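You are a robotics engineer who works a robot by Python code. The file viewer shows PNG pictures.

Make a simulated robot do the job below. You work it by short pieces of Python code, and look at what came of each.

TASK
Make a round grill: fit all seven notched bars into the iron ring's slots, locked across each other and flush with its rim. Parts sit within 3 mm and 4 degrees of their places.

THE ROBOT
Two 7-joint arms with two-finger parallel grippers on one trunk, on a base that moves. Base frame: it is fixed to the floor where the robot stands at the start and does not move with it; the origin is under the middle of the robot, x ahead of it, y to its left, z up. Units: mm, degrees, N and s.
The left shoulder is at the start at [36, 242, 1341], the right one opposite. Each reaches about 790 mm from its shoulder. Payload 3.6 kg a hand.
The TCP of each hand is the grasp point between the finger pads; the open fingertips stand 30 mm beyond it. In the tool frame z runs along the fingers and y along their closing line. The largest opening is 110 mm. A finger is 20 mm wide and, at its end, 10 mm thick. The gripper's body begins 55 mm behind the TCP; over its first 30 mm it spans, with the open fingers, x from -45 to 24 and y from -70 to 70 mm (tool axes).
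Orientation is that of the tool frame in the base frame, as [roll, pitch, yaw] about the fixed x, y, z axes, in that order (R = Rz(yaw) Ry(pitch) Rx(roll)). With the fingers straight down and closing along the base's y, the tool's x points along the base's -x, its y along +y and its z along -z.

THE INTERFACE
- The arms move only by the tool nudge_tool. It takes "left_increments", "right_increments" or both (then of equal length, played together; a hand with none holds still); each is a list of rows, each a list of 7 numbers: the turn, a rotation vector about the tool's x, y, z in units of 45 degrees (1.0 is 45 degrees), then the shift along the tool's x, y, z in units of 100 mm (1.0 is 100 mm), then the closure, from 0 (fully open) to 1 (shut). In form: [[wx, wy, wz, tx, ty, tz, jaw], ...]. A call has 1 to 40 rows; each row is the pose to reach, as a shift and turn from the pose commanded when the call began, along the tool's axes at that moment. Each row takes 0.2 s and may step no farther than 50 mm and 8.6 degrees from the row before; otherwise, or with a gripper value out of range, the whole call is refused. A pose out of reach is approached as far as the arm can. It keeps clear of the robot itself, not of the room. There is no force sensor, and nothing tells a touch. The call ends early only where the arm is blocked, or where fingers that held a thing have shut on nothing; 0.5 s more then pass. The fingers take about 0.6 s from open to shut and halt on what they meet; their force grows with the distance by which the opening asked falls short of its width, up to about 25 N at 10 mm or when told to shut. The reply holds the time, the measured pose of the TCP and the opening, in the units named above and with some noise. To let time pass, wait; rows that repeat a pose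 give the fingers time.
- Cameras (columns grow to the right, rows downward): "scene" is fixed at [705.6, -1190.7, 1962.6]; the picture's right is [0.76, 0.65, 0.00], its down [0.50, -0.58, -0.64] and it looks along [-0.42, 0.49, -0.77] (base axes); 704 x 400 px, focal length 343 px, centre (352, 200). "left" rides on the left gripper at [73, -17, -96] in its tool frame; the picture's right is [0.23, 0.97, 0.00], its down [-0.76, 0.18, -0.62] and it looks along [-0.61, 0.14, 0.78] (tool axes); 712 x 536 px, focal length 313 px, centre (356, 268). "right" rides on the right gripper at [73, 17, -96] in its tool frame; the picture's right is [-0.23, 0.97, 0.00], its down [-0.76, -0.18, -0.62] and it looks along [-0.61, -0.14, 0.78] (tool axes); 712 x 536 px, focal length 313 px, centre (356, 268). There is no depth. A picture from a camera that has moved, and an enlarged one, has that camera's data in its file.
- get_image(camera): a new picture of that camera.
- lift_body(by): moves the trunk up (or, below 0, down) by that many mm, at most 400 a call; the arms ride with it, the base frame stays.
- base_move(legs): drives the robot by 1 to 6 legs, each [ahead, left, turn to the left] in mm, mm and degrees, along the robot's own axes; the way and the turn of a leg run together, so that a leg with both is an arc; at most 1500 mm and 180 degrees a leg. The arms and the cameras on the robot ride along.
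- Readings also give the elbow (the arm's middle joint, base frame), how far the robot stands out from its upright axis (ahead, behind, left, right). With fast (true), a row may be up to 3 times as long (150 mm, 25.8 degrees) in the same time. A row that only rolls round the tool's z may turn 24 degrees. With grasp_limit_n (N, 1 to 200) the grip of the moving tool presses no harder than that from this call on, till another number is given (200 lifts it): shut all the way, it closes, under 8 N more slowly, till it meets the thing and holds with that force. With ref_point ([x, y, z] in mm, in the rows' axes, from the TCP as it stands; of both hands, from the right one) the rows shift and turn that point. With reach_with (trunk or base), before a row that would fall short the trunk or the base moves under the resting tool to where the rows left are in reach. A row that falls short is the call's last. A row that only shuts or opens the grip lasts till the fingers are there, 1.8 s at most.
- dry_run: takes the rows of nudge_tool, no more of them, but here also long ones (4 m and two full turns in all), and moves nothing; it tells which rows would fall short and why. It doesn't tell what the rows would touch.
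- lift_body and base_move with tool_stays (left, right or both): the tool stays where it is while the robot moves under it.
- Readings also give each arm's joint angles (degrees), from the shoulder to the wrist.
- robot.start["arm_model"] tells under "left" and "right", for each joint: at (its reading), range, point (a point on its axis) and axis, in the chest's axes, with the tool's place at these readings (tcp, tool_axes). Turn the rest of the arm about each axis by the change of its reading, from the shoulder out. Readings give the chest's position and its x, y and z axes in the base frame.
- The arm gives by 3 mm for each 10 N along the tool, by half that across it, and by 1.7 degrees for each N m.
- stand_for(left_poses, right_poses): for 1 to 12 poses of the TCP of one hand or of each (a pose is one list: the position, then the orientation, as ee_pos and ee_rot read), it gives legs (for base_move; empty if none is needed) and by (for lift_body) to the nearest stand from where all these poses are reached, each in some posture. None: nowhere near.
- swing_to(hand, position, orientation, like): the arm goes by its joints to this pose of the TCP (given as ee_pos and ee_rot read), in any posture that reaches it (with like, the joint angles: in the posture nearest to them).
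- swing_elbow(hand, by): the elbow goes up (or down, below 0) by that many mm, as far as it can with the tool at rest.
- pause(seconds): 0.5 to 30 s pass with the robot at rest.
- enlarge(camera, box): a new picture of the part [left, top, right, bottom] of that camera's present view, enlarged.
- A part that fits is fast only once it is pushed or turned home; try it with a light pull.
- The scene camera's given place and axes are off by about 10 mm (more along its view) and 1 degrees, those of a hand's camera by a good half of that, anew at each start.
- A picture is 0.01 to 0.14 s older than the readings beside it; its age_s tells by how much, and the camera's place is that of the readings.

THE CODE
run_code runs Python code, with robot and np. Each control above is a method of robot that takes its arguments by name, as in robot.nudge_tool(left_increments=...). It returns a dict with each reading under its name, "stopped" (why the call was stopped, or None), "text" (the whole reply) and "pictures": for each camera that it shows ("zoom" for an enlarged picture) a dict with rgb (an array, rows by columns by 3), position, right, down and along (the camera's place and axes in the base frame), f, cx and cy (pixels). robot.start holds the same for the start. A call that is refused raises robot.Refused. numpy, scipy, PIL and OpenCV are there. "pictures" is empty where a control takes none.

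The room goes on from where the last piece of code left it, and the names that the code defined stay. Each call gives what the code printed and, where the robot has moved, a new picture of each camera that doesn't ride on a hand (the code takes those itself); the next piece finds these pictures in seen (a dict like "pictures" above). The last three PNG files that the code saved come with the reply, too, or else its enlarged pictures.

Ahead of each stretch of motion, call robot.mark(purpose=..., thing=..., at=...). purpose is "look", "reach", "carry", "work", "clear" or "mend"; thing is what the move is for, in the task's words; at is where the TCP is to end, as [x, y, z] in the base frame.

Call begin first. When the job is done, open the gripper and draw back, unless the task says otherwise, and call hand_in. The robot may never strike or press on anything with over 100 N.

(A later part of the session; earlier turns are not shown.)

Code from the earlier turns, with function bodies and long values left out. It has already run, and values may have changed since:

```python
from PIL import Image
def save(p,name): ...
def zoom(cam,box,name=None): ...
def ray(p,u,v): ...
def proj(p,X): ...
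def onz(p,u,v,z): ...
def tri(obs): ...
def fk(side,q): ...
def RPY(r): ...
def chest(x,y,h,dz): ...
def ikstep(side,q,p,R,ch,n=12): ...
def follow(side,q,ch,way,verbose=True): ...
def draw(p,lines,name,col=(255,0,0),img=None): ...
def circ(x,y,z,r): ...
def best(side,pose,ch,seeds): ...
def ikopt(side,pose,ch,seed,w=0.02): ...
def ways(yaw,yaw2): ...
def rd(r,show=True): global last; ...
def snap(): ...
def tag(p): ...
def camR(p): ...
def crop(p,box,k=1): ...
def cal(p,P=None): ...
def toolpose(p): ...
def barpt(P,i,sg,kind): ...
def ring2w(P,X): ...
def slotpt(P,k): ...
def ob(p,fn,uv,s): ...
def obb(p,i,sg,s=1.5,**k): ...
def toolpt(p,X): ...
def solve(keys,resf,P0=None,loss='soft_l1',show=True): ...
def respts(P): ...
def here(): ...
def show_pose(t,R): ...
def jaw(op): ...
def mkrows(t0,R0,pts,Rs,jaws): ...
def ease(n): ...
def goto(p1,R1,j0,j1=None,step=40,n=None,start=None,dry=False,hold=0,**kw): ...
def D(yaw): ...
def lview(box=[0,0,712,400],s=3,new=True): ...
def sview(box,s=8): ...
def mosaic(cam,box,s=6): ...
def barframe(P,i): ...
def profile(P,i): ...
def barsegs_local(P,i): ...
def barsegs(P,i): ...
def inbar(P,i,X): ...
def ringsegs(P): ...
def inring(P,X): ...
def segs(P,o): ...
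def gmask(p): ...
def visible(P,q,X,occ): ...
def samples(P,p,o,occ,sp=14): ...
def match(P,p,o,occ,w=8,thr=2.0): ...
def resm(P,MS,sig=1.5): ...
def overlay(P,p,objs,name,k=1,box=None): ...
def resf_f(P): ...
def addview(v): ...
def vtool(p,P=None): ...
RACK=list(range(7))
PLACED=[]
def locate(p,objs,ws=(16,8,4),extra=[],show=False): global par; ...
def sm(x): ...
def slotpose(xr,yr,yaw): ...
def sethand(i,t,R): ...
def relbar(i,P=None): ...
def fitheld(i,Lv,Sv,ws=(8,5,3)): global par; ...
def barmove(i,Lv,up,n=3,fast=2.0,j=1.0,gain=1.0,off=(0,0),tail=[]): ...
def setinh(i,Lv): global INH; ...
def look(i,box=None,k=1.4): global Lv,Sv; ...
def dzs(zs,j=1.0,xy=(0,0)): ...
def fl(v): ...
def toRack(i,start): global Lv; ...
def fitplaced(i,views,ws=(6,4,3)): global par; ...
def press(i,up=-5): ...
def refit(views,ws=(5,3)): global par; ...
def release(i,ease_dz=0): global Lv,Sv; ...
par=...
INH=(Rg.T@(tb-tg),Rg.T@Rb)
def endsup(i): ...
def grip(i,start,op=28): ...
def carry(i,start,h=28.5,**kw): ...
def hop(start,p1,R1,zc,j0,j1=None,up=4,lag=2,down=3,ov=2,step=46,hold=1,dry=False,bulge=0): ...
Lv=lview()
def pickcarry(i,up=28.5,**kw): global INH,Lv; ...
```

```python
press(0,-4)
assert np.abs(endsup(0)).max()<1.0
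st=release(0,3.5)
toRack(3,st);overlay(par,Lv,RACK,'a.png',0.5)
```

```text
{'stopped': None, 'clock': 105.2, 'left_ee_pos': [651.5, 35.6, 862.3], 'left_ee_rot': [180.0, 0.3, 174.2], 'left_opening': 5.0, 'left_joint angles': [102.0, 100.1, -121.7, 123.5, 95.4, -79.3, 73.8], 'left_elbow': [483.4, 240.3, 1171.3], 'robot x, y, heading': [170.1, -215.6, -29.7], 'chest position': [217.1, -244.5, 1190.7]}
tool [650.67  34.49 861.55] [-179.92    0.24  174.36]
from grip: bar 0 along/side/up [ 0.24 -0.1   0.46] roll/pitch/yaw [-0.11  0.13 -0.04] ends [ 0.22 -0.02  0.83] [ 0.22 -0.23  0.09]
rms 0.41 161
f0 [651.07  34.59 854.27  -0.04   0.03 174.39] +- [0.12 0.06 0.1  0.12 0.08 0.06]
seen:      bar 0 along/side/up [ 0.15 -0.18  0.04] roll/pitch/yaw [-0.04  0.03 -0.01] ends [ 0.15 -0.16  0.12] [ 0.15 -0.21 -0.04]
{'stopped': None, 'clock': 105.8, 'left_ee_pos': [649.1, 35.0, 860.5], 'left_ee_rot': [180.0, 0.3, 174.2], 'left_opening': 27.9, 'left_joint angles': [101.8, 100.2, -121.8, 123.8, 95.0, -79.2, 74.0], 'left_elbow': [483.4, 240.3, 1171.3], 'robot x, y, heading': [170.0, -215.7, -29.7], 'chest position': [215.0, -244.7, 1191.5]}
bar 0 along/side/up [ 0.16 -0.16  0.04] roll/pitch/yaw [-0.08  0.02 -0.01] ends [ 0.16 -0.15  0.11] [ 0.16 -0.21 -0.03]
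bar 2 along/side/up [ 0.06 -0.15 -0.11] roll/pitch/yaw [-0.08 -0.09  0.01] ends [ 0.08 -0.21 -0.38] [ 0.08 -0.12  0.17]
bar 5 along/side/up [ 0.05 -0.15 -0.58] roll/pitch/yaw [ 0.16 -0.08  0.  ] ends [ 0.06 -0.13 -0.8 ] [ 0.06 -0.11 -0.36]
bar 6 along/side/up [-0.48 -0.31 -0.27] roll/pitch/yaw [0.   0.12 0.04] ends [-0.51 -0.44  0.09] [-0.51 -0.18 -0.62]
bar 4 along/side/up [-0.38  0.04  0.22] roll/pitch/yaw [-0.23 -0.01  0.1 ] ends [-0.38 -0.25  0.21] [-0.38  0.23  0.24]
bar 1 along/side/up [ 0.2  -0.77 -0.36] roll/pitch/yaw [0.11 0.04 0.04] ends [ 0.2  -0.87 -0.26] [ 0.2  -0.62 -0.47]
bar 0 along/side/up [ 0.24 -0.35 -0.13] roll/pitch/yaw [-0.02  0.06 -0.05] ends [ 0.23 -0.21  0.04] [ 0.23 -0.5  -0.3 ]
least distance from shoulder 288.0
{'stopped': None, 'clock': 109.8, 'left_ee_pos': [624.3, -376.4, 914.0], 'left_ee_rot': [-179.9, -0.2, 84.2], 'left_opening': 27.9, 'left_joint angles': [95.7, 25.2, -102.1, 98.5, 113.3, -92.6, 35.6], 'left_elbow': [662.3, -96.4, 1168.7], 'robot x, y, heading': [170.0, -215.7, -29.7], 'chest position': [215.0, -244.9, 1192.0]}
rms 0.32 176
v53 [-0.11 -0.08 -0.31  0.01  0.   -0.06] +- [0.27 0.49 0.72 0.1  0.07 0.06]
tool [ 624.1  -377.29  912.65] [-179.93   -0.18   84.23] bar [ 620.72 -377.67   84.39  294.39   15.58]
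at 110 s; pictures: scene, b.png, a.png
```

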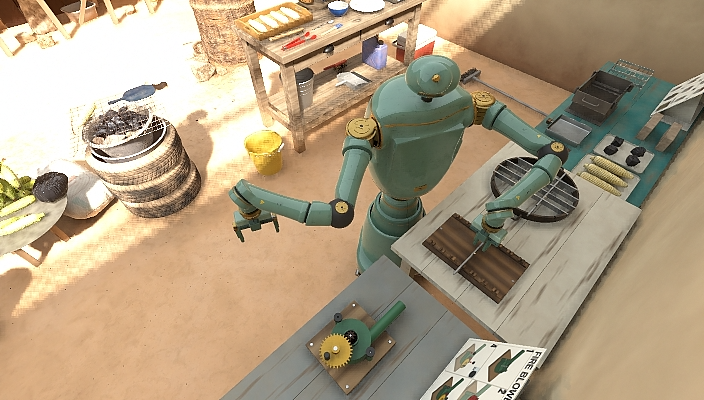

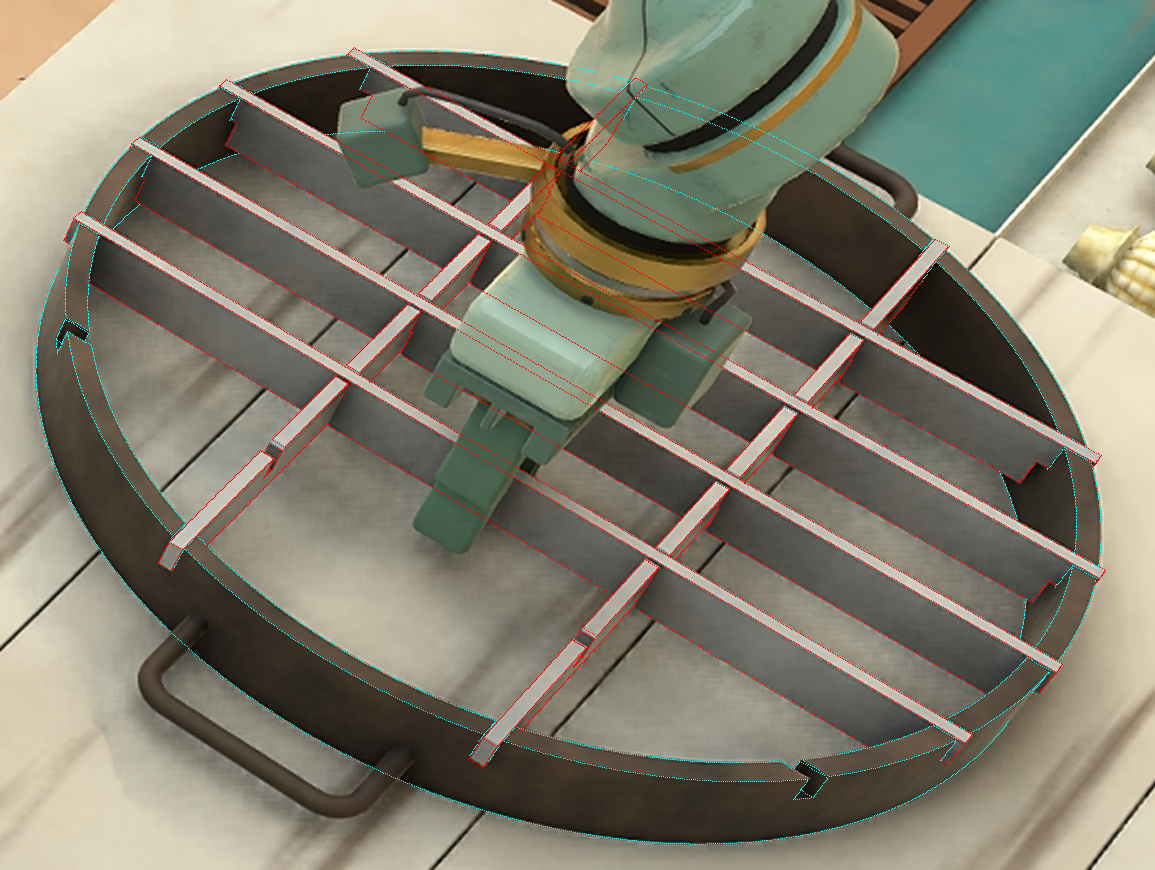

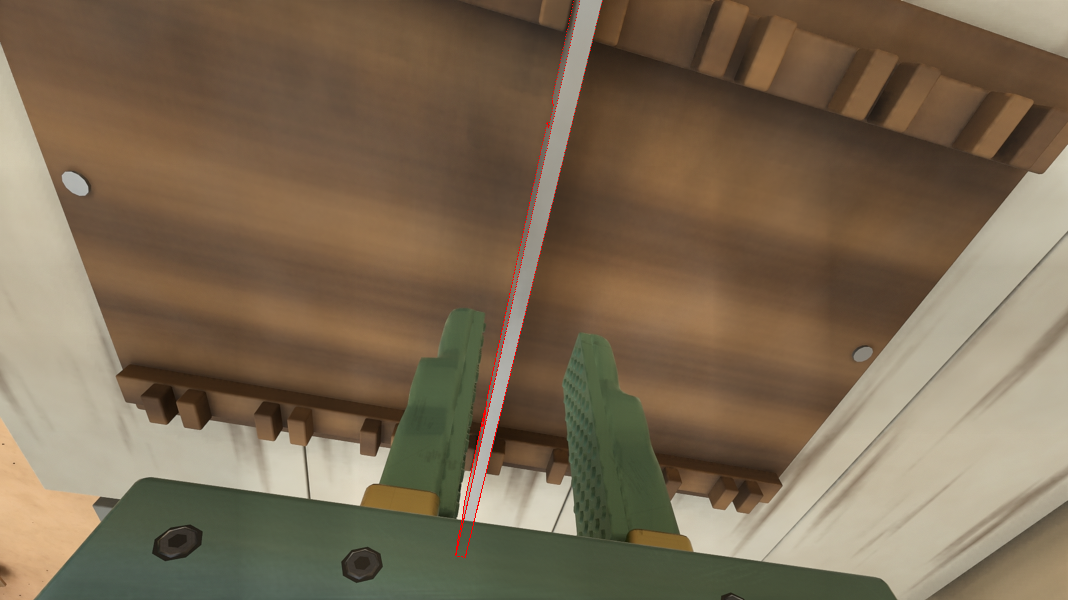

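```python
pickcarry(3,up=29.5)
```

```text
{'stopped': None, 'clock': 111.8, 'left_ee_pos': [618.8, -377.9, 870.0], 'left_ee_rot': [179.7, 0.1, 84.5], 'left_opening': 4.7, 'left_joint angles': [90.5, 24.1, -103.3, 96.4, 106.5, -88.8, 35.0], 'left_elbow': [659.4, -105.1, 1143.1], 'robot x, y, heading': [170.0, -215.7, -29.7], 'chest position': [215.3, -244.9, 1192.0]}
in hand [0.51 3.56 6.56] [-179.82    0.01    0.09]
least distance from shoulder 288.0
{'stopped': None, 'clock': 116.2, 'left_ee_pos': [647.9, -15.8, 891.3], 'left_ee_rot': [-179.6, -0.2, 174.7], 'left_opening': 4.7, 'left_joint angles': [99.9, 93.9, -114.6, 128.4, 100.4, -85.6, 86.0], 'left_elbow': [517.1, 223.1, 1175.6], 'robot x, y, heading': [170.0, -215.7, -29.7], 'chest position': [215.1, -244.5, 1192.0]}
tool [647.39 -16.52 890.9 ] [-179.57   -0.27  174.63]
from grip: bar 3 along/side/up [-0.65 -1.   30.12] roll/pitch/yaw [ 0.23 -0.28  0.24] ends [-0.58 -1.54 29.42] [-0.59 -0.36 30.81]
rms 0.36 165
f3 [646.13 -16.3  883.76   0.25  -0.2  174.62] +- [0.08 0.06 0.1  0.1  0.08 0.06]
seen:      bar 3 along/side/up [ 0.1  -1.04 29.54] roll/pitch/yaw [ 0.25 -0.2   0.23] ends [ 0.14 -1.55 29.04] [ 0.14 -0.43 30.04]
at 116 s; pictures: scene, a.png, b.png
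```

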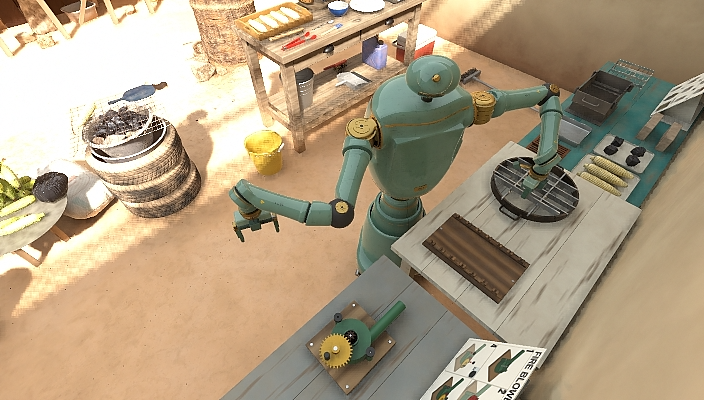

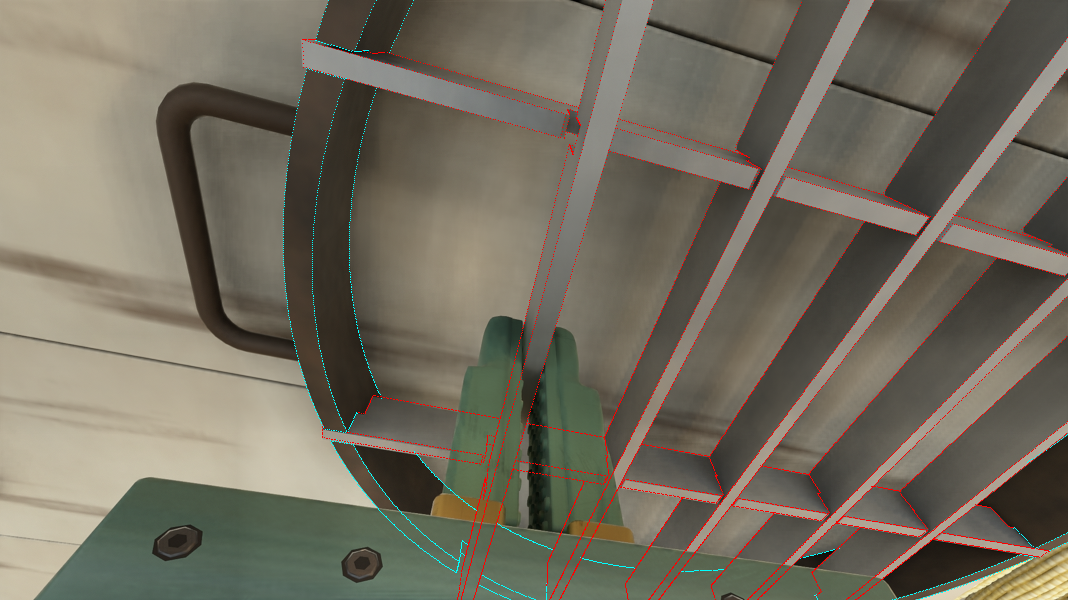

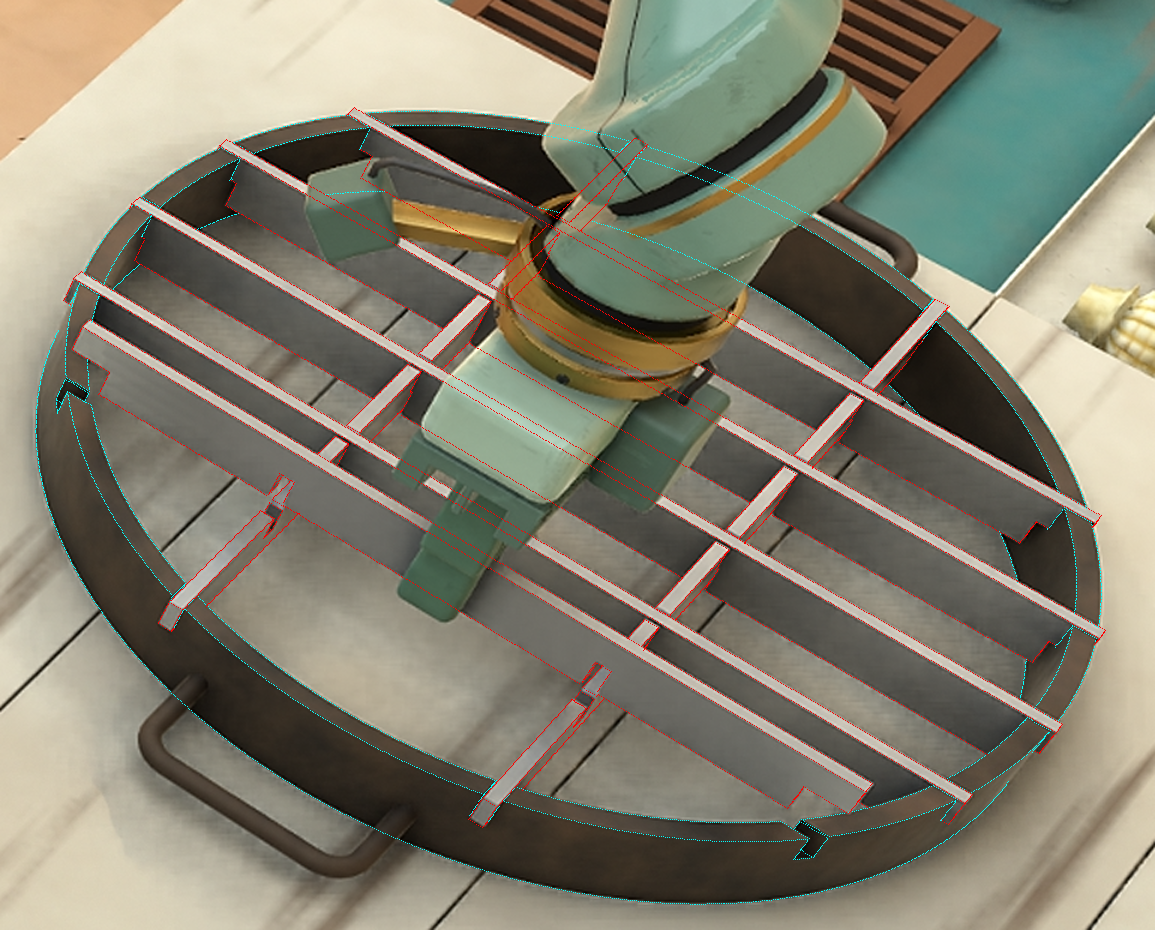

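```python
barmove(3,Lv,14.3,n=4,fast=4,gain=0.8,off=(-0.1,0),tail=[0])
look(3,[60,60,850,680],1.5)
```

```text
{'stopped': None, 'clock': 117.3, 'left_ee_pos': [647.8, -18.2, 876.7], 'left_ee_rot': [-179.6, -0.2, 174.6], 'left_opening': 4.7, 'left_joint angles': [98.1, 92.2, -115.9, 127.1, 97.4, -82.0, 85.7], 'left_elbow': [519.8, 220.1, 1175.9], 'robot x, y, heading': [170.0, -215.7, -29.7], 'chest position': [215.0, -244.5, 1192.0]}
tool [647.97 -18.65 876.1 ] [-179.57   -0.31  174.6 ]
from grip: bar 3 along/side/up [-0.68  1.02 14.74] roll/pitch/yaw [ 0.25 -0.24  0.19] ends [-0.63  0.59 14.15] [-0.63  1.55 15.33]
rms 0.34 157
f3 [646.64 -18.43 868.89   0.27  -0.24 174.59] +- [0.09 0.07 0.1  0.1  0.08 0.06]
seen:      bar 3 along/side/up [-0.62  1.02 14.67] roll/pitch/yaw [ 0.27 -0.24  0.2 ] ends [-0.57  0.58 14.08] [-0.57  1.57 15.26]
at 117 s; pictures: scene, a.png, b.png
```

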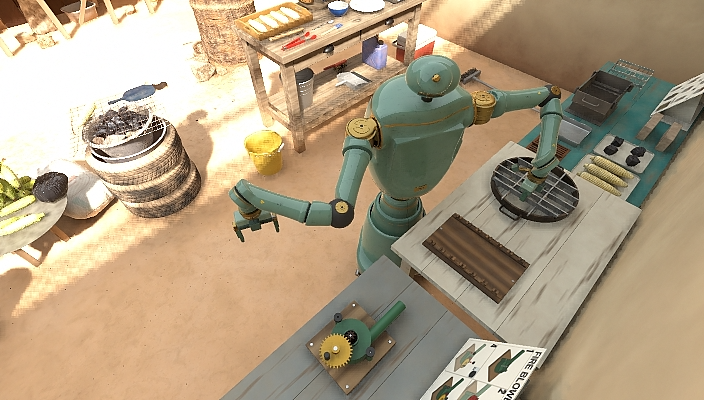

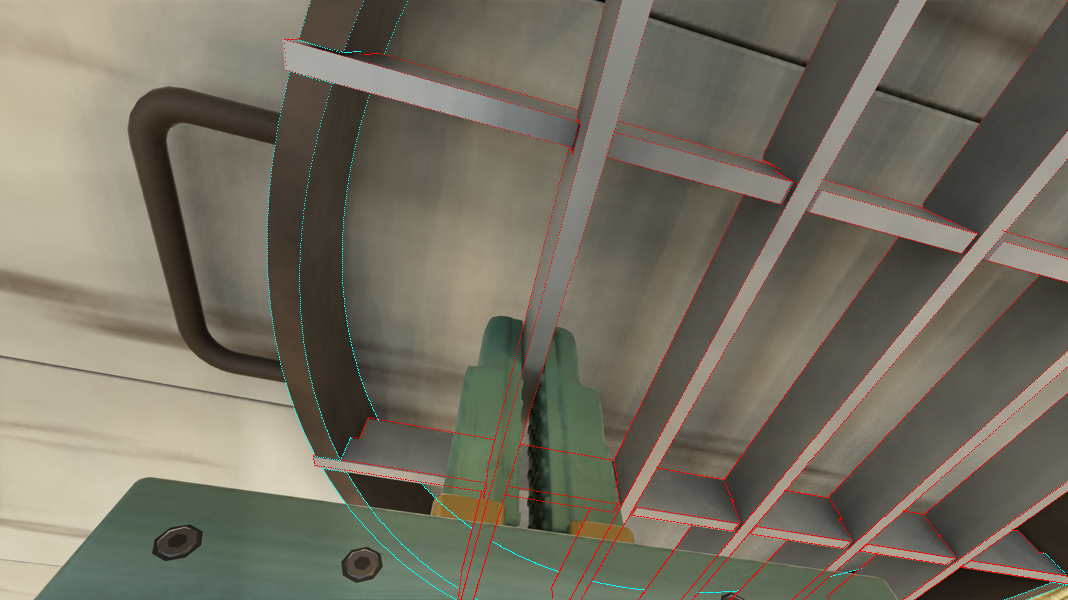

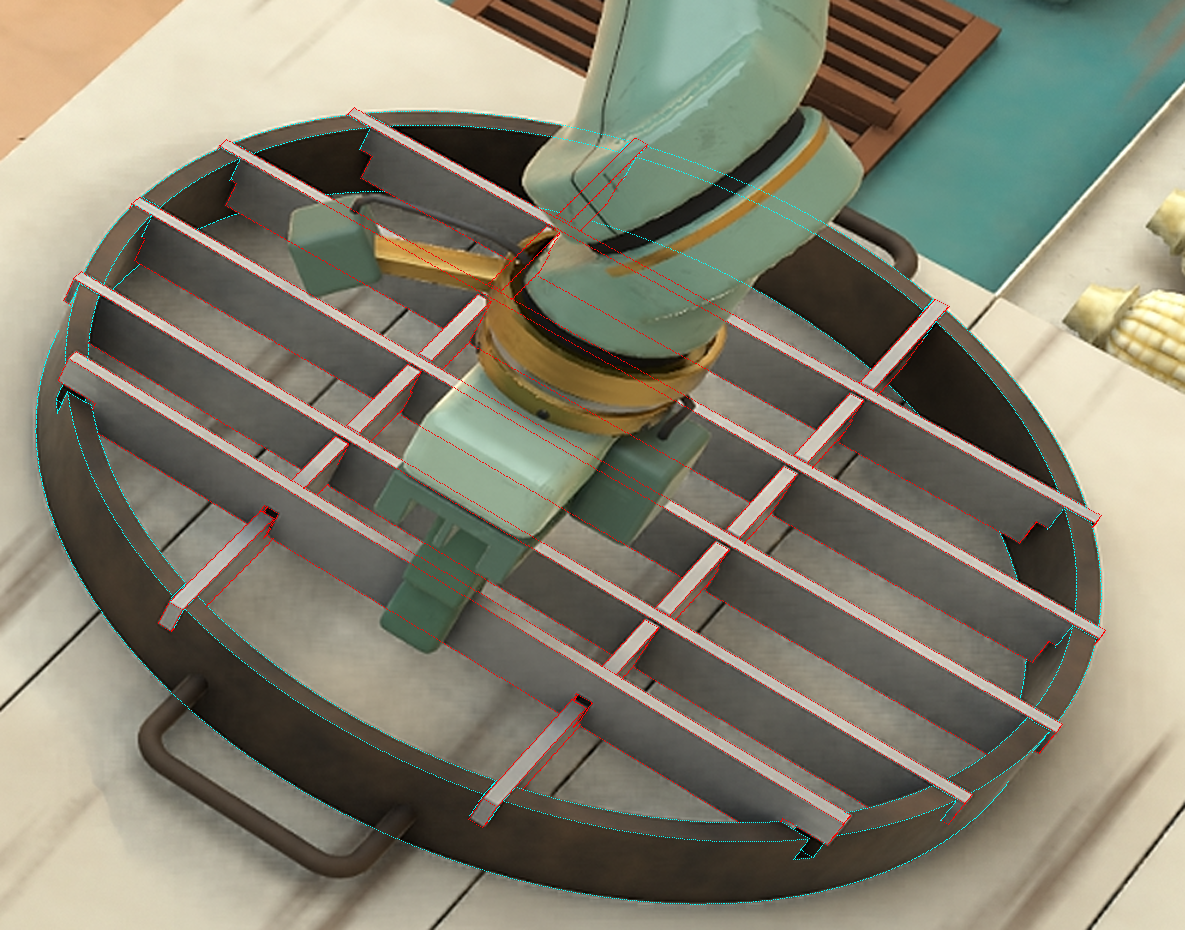

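```python
par['f3'][3:6]-=[0.15,-0.13,0.09]
barmove(3,Lv,13.8,n=1,gain=0.75,off=(-0.1,0),tail=[-1,-3,-5,-5.5])
look(3,[60,60,850,680],1.5)
```

```text
{'stopped': None, 'clock': 118.4, 'left_ee_pos': [647.6, -18.1, 870.7], 'left_ee_rot': [-179.9, 0.4, 174.3], 'left_opening': 4.7, 'left_joint angles': [97.2, 91.8, -116.4, 127.0, 95.3, -80.7, 85.8], 'left_elbow': [521.0, 214.8, 1176.5], 'robot x, y, heading': [170.0, -215.6, -29.7], 'chest position': [215.2, -243.2, 1191.6]}
tool [647.71 -17.8  870.19] [-179.97    0.35  174.21]
from grip: bar 3 along/side/up [-0.42  0.14  8.81] roll/pitch/yaw [-0.15  0.42 -0.19] ends [-0.51  0.59  9.86] [-0.52 -0.37  7.77]
rms 0.3 149
f3 [646.75 -17.62 863.43  -0.19   0.32 174.32] +- [0.08 0.07 0.11 0.11 0.08 0.06]
seen:      bar 3 along/side/up [-0.65  0.2   9.2 ] roll/pitch/yaw [-0.19  0.32 -0.08] ends [-0.72  0.36 10.01] [-0.72 -0.03  8.39]
at 118 s; pictures: scene, a.png, b.png
```

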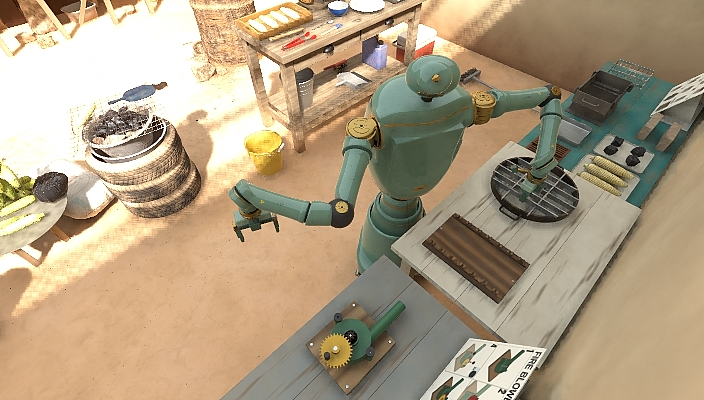

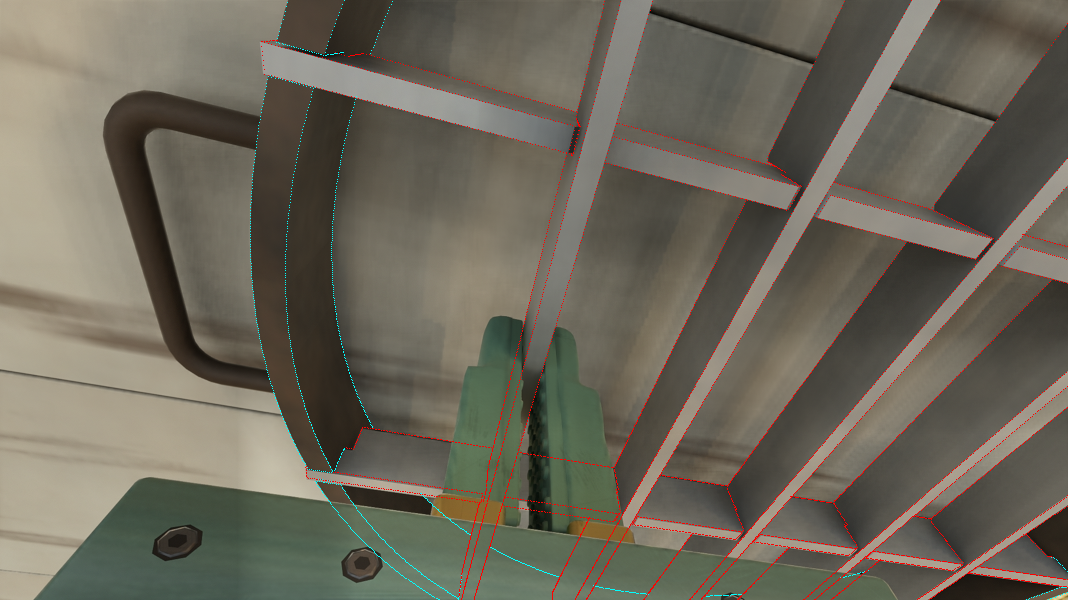

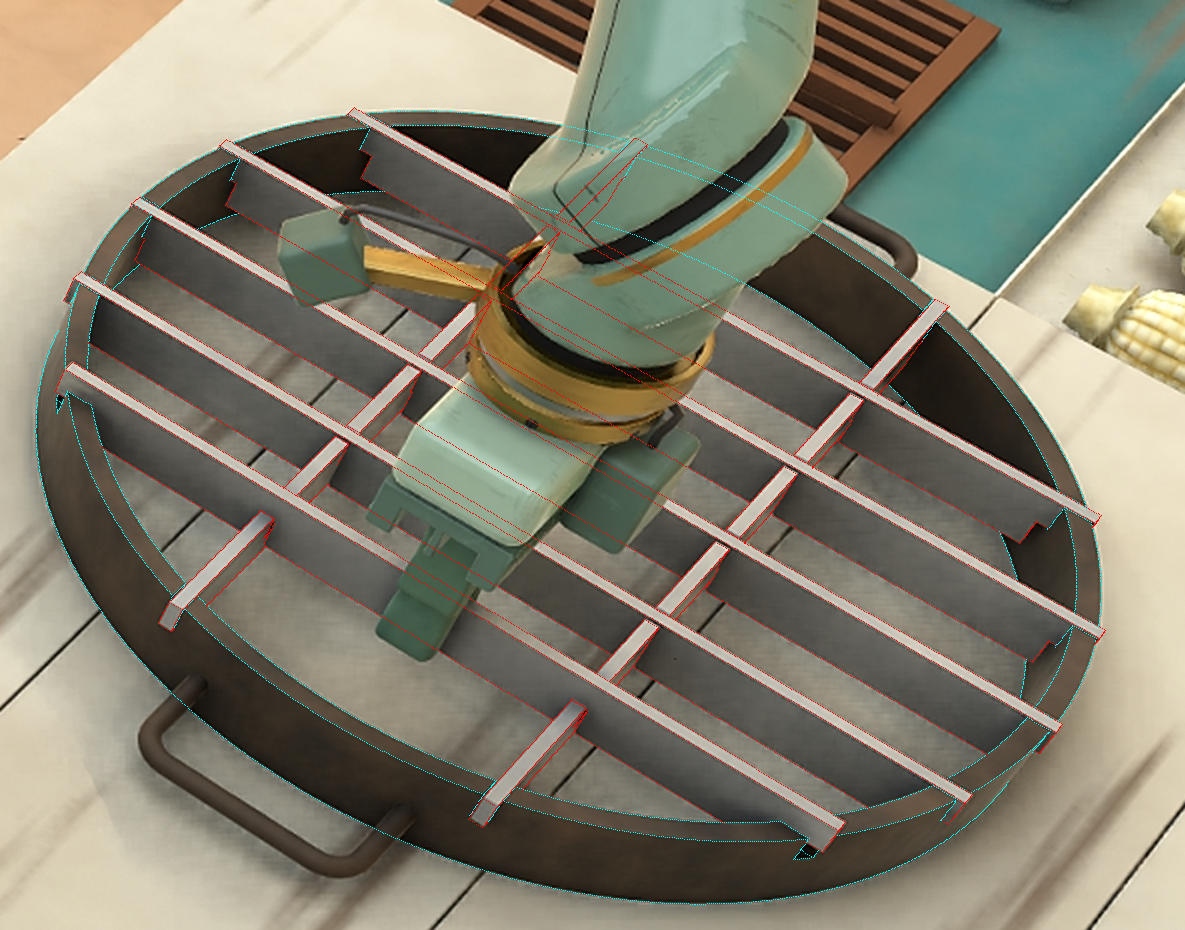

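```python
press(3,-4)
assert np.abs(endsup(3)).max()<1.0
st=release(3,3.5)
robot.mark(purpose='clear',thing='finished round grill',at=[530,200,1070])
hop(st,[530,200,1070],D(174.4),1070,jaw(28),0.0,up=10,lag=3,down=2,ov=2,hold=0,bulge=25)
Lv=lview();Sv=sview([480,140,590,235]);locate(Lv,['r']+PLACED);refit([Lv,Sv],ws=(6,4,3))
save(crop(Sv,[40,90,840,700],1.5),'a.png');save(crop(Lv,[0,0,2136,1200],0.6),'b.png');overlay(par,Sv,['r']+PLACED,'c.png',1.5,[40,90,840,700])
```

```text
{'stopped': None, 'clock': 119.3, 'left_ee_pos': [646.5, -17.0, 861.9], 'left_ee_rot': [-179.9, 0.3, 174.1], 'left_opening': 4.7, 'left_joint angles': [96.0, 90.7, -117.1, 125.8, 94.0, -78.6, 85.3], 'left_elbow': [527.0, 216.8, 1172.5], 'robot x, y, heading': [170.0, -215.6, -29.7], 'chest position': [214.5, -243.7, 1191.1]}
tool [647.81 -18.   861.41] [-179.94    0.16  174.26]
from grip: bar 3 along/side/up [-0.52  0.33  0.04] roll/pitch/yaw [-0.12  0.23 -0.15] ends [-0.57  0.68  0.61] [-0.57 -0.07 -0.53]
rms 0.2 140
f3 [646.8  -17.73 854.18  -0.06   0.04 174.41] +- [0.2  0.06 0.11 0.1  0.08 0.06]
seen:      bar 3 along/side/up [-0.71  0.31 -0.04] roll/pitch/yaw [-0.06  0.04  0.01] ends [-0.72  0.26  0.06] [-0.72  0.33 -0.15]
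{'stopped': None, 'clock': 120.0, 'left_ee_pos': [648.5, -18.1, 860.4], 'left_ee_rot': [-179.6, -0.2, 174.2], 'left_opening': 27.9, 'left_joint angles': [95.9, 90.7, -117.0, 125.6, 94.4, -78.2, 84.7], 'left_elbow': [525.7, 216.2, 1173.0], 'robot x, y, heading': [170.0, -215.7, -29.7], 'chest position': [215.4, -245.9, 1191.6]}
bar 3 along/side/up [-0.7   0.3  -0.05] roll/pitch/yaw [-0.06  0.04  0.02] ends [-0.71  0.25  0.04] [-0.71  0.33 -0.15]
bar 2 along/side/up [-0.05 -0.2  -0.05] roll/pitch/yaw [-0.13  0.04  0.05] ends [-0.06 -0.36  0.08] [-0.06 -0.09 -0.17]
bar 5 along/side/up [-0.01 -0.25 -0.09] roll/pitch/yaw [3.9  0.   0.05] ends [-0.01  0.43 -0.06] [-0.01  0.71 -0.06]
bar 6 along/side/up [-0.52 -0.34 -0.21] roll/pitch/yaw [0.05 0.06 0.1 ] ends [-0.53 -0.63 -0.04] [-0.53 -0.02 -0.39]
bar 4 along/side/up [-0.35 -0.2   0.02] roll/pitch/yaw [-0.11  0.01  0.08] ends [-0.35 -0.43  0.05] [-0.35 -0.02 -0.01]
bar 1 along/side/up [ 0.12 -0.3  -0.02] roll/pitch/yaw [-0.08  0.03  0.08] ends [ 0.11 -0.56  0.08] [ 0.11 -0.06 -0.11]
bar 0 along/side/up [ 0.18 -0.44 -0.2 ] roll/pitch/yaw [-0.02  0.02 -0.  ] ends [ 0.17 -0.43 -0.14] [ 0.17 -0.45 -0.25]
bar 3 along/side/up [-0.69  0.31 -0.05] roll/pitch/yaw [-0.06  0.03  0.02] ends [-0.7   0.24  0.02] [-0.7   0.36 -0.11]
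least distance from shoulder 292.0
{'stopped': None, 'clock': 122.9, 'left_ee_pos': [528.5, 201.8, 1070.6], 'left_ee_rot': [179.7, 0.3, 174.3], 'left_opening': 109.7, 'left_joint angles': [102.9, 143.3, -75.1, 129.6, 148.0, -134.1, 60.7], 'left_elbow': [255.4, 254.5, 1178.3], 'robot x, y, heading': [170.0, -215.7, -29.7], 'chest position': [214.7, -244.4, 1191.3]}
bar 2 along/side/up [-0.1  -0.24  0.06] roll/pitch/yaw [-0.17 -0.04  0.03] ends [-0.1  -0.35 -0.04] [-0.1  -0.2   0.17]
bar 5 along/side/up [-0.01 -0.27  0.15] roll/pitch/yaw [ 5.61 -0.05  0.03] ends [0.01 0.81 0.06] [0.01 0.99 0.36]
bar 6 along/side/up [-0.77  0.05  0.09] roll/pitch/yaw [0.08 0.05 0.11] ends [-0.78 -0.25  0.25] [-0.78  0.39 -0.08]
bar 4 along/side/up [-0.29 -0.14  0.07] roll/pitch/yaw [-0.25  0.05  0.05] ends [-0.3  -0.32  0.2 ] [-0.3  -0.07 -0.06]
bar 1 along/side/up [ 0.1  -0.16  0.1 ] roll/pitch/yaw [0.08 0.05 0.05] ends [ 0.09 -0.28  0.25] [ 0.09  0.01 -0.05]
bar 0 along/side/up [ 0.09 -0.17  0.09] roll/pitch/yaw [ 0.12  0.05 -0.04] ends [ 0.08 -0.02  0.23] [ 0.08 -0.27 -0.06]
bar 3 along/side/up [-0.57  0.4   0.09] roll/pitch/yaw [ 0.15  0.05 -0.01] ends [-0.58  0.45  0.22] [-0.58  0.41 -0.04]
at 123 s; pictures: scene, a.png, b.png, c.png
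```

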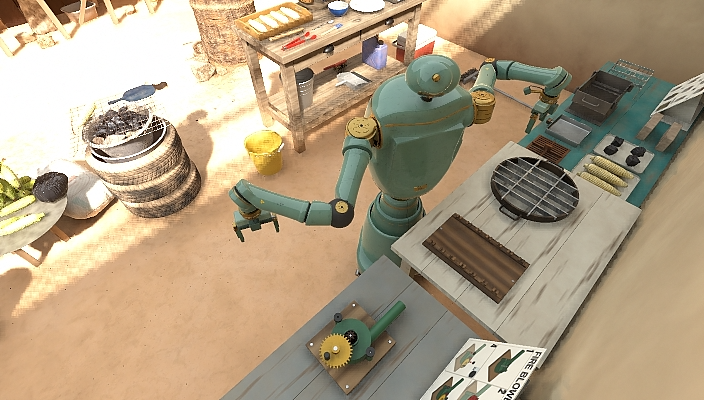

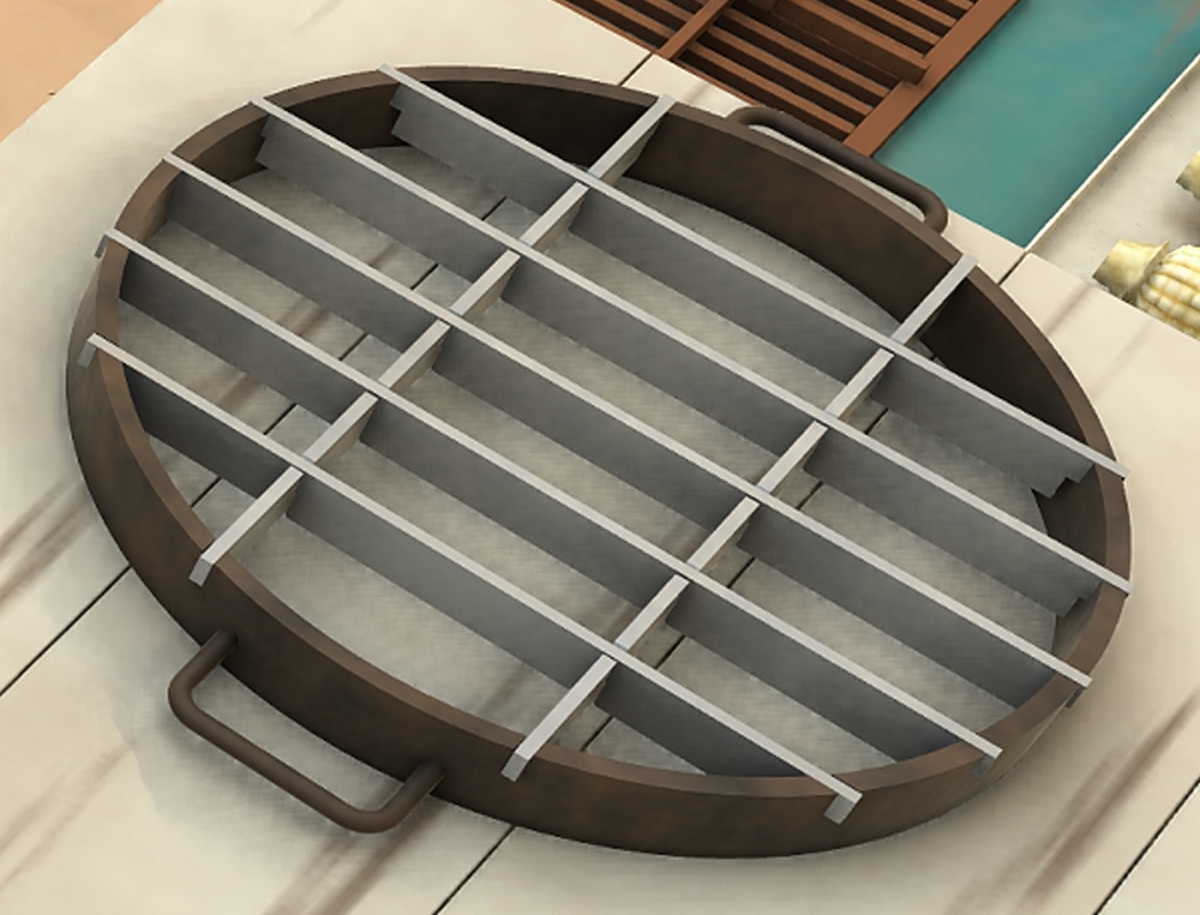

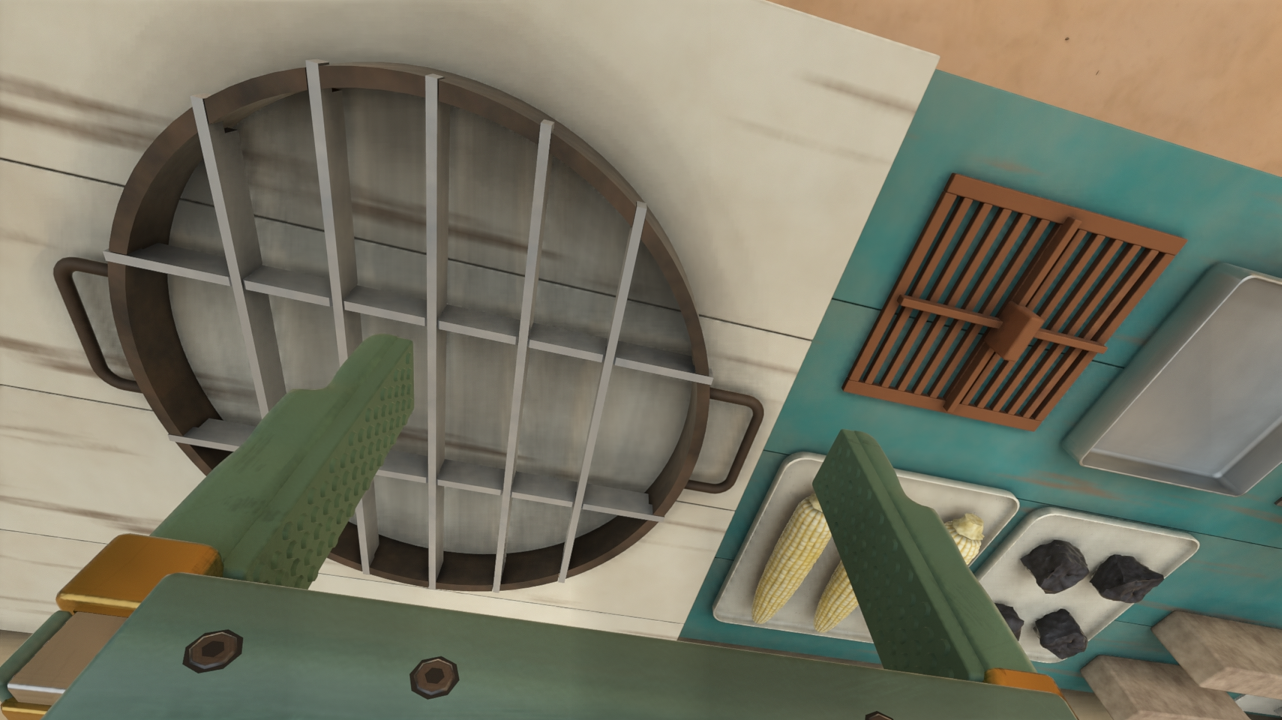

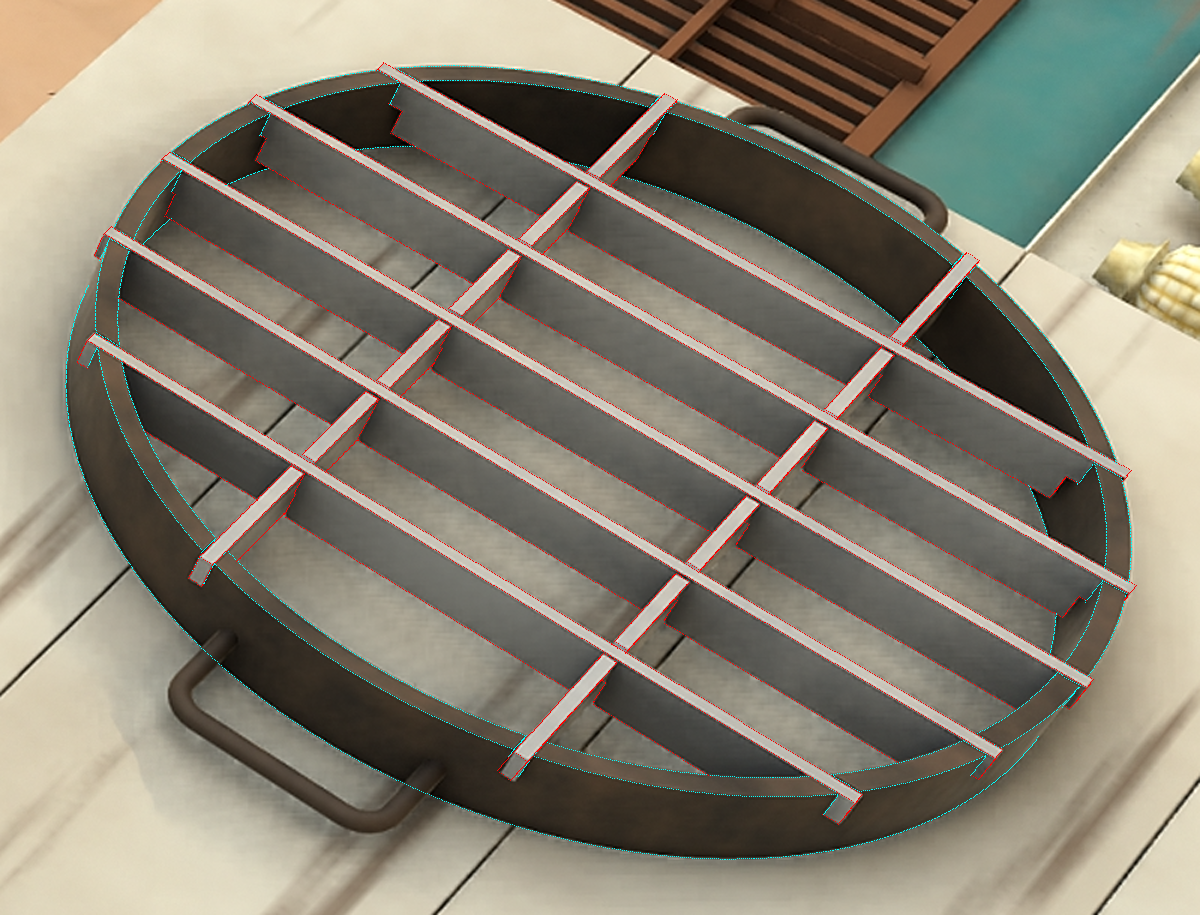

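```python
Lz=lview([190,220,400,330],6,new=False)
bad=par['f5'].copy()
par['f5'][3]=0
for w in (4,3,3):
    MS=[match(par,p,5,['r']+PLACED,w,thr=1.0) for p in(Lz,Sv)]
    par=solve(['f5'],lambda P:resm(P,MS,1.0),loss='cauchy',show=False)
relbar(5)
overlay(par,Sv,['r']+PLACED,'t1.png',4,[360,470,480,620]);overlay({**par,'f5':bad},Sv,['r']+PLACED,'t2.png',4,[360,470,480,620])
Image.fromarray(np.hstack([crop(Sv,[360,470,480,620],4)['rgb'],np.array(Image.open('t1.png')),np.array(Image.open('t2.png'))])).save('a.png')
overlay(par,Lz,['r']+PLACED,'b.png',1);overlay({**par,'f5':bad},Lz,['r']+PLACED,'c.png',1)
```

```text
bar 5 along/side/up [-0.03 -0.27  0.11] roll/pitch/yaw [-0.05 -0.05  0.03] ends [-0.02 -0.36 -0.03] [-0.02 -0.2   0.26]
at 123 s; pictures: a.png, b.png, c.png
```

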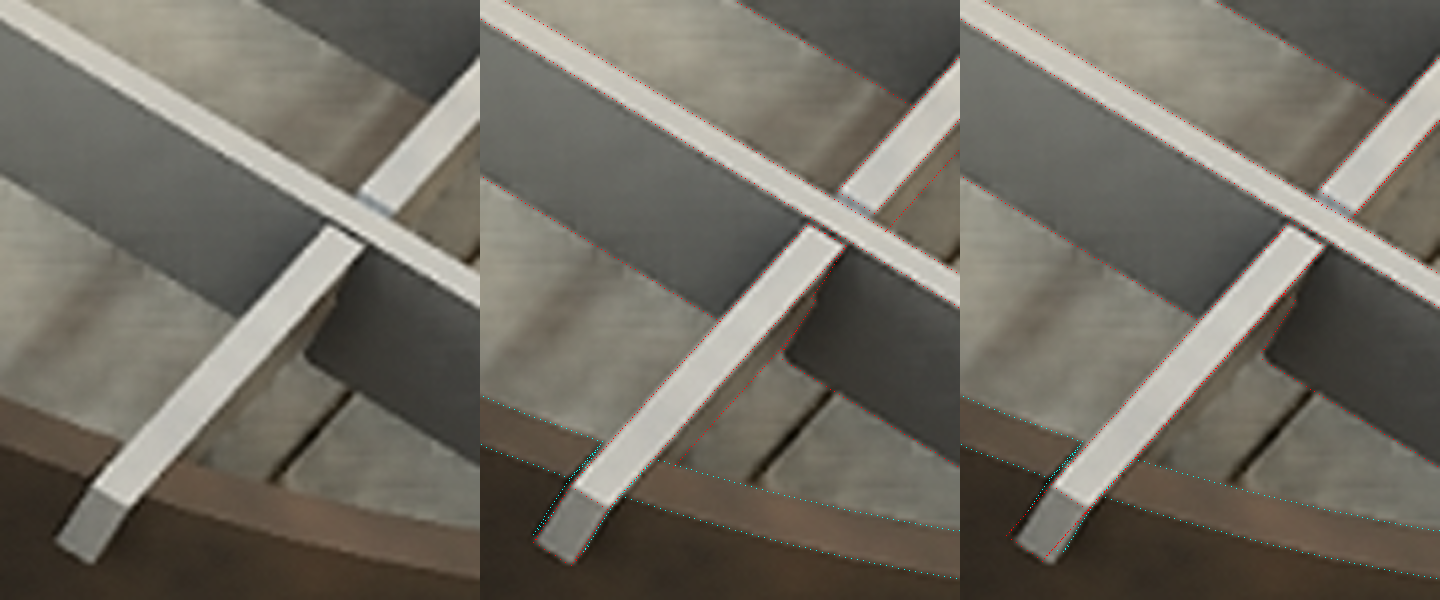

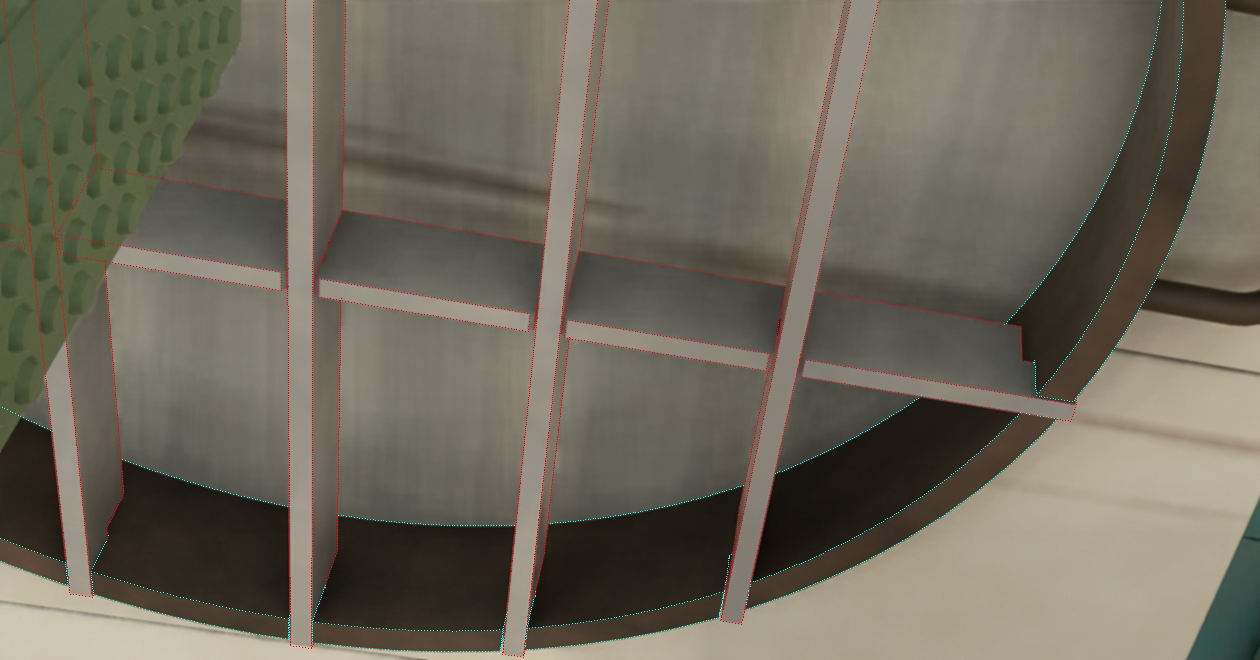

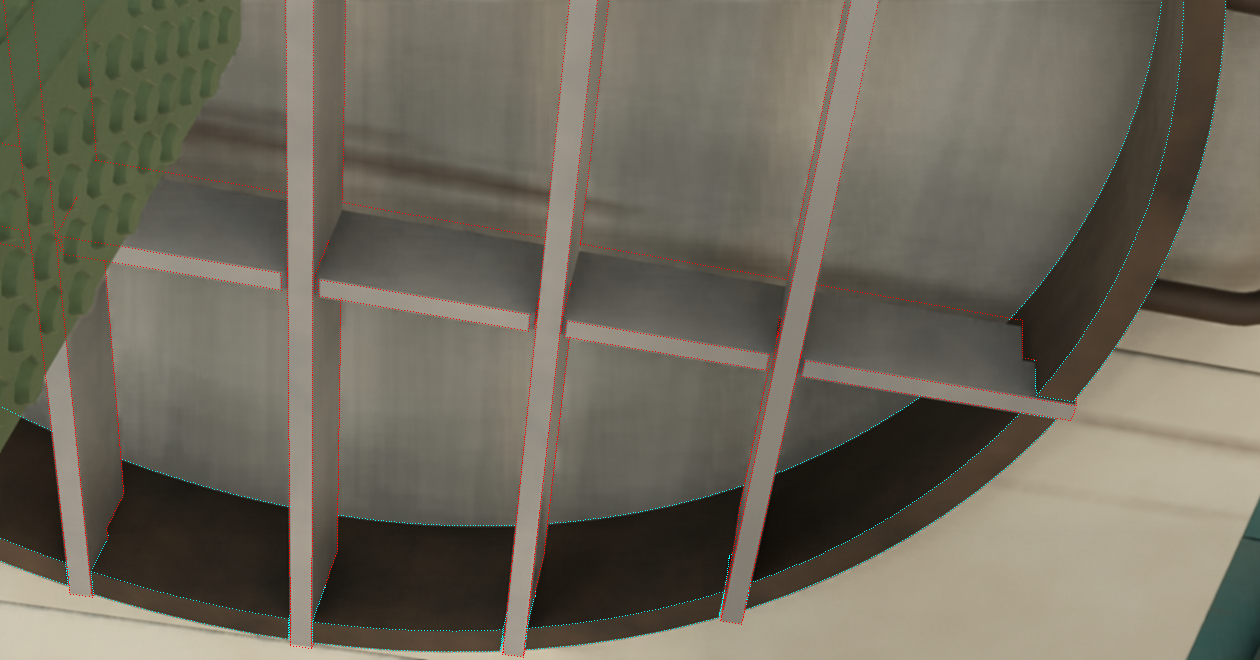

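Request:
hand_in()

```text
Handed in.
```

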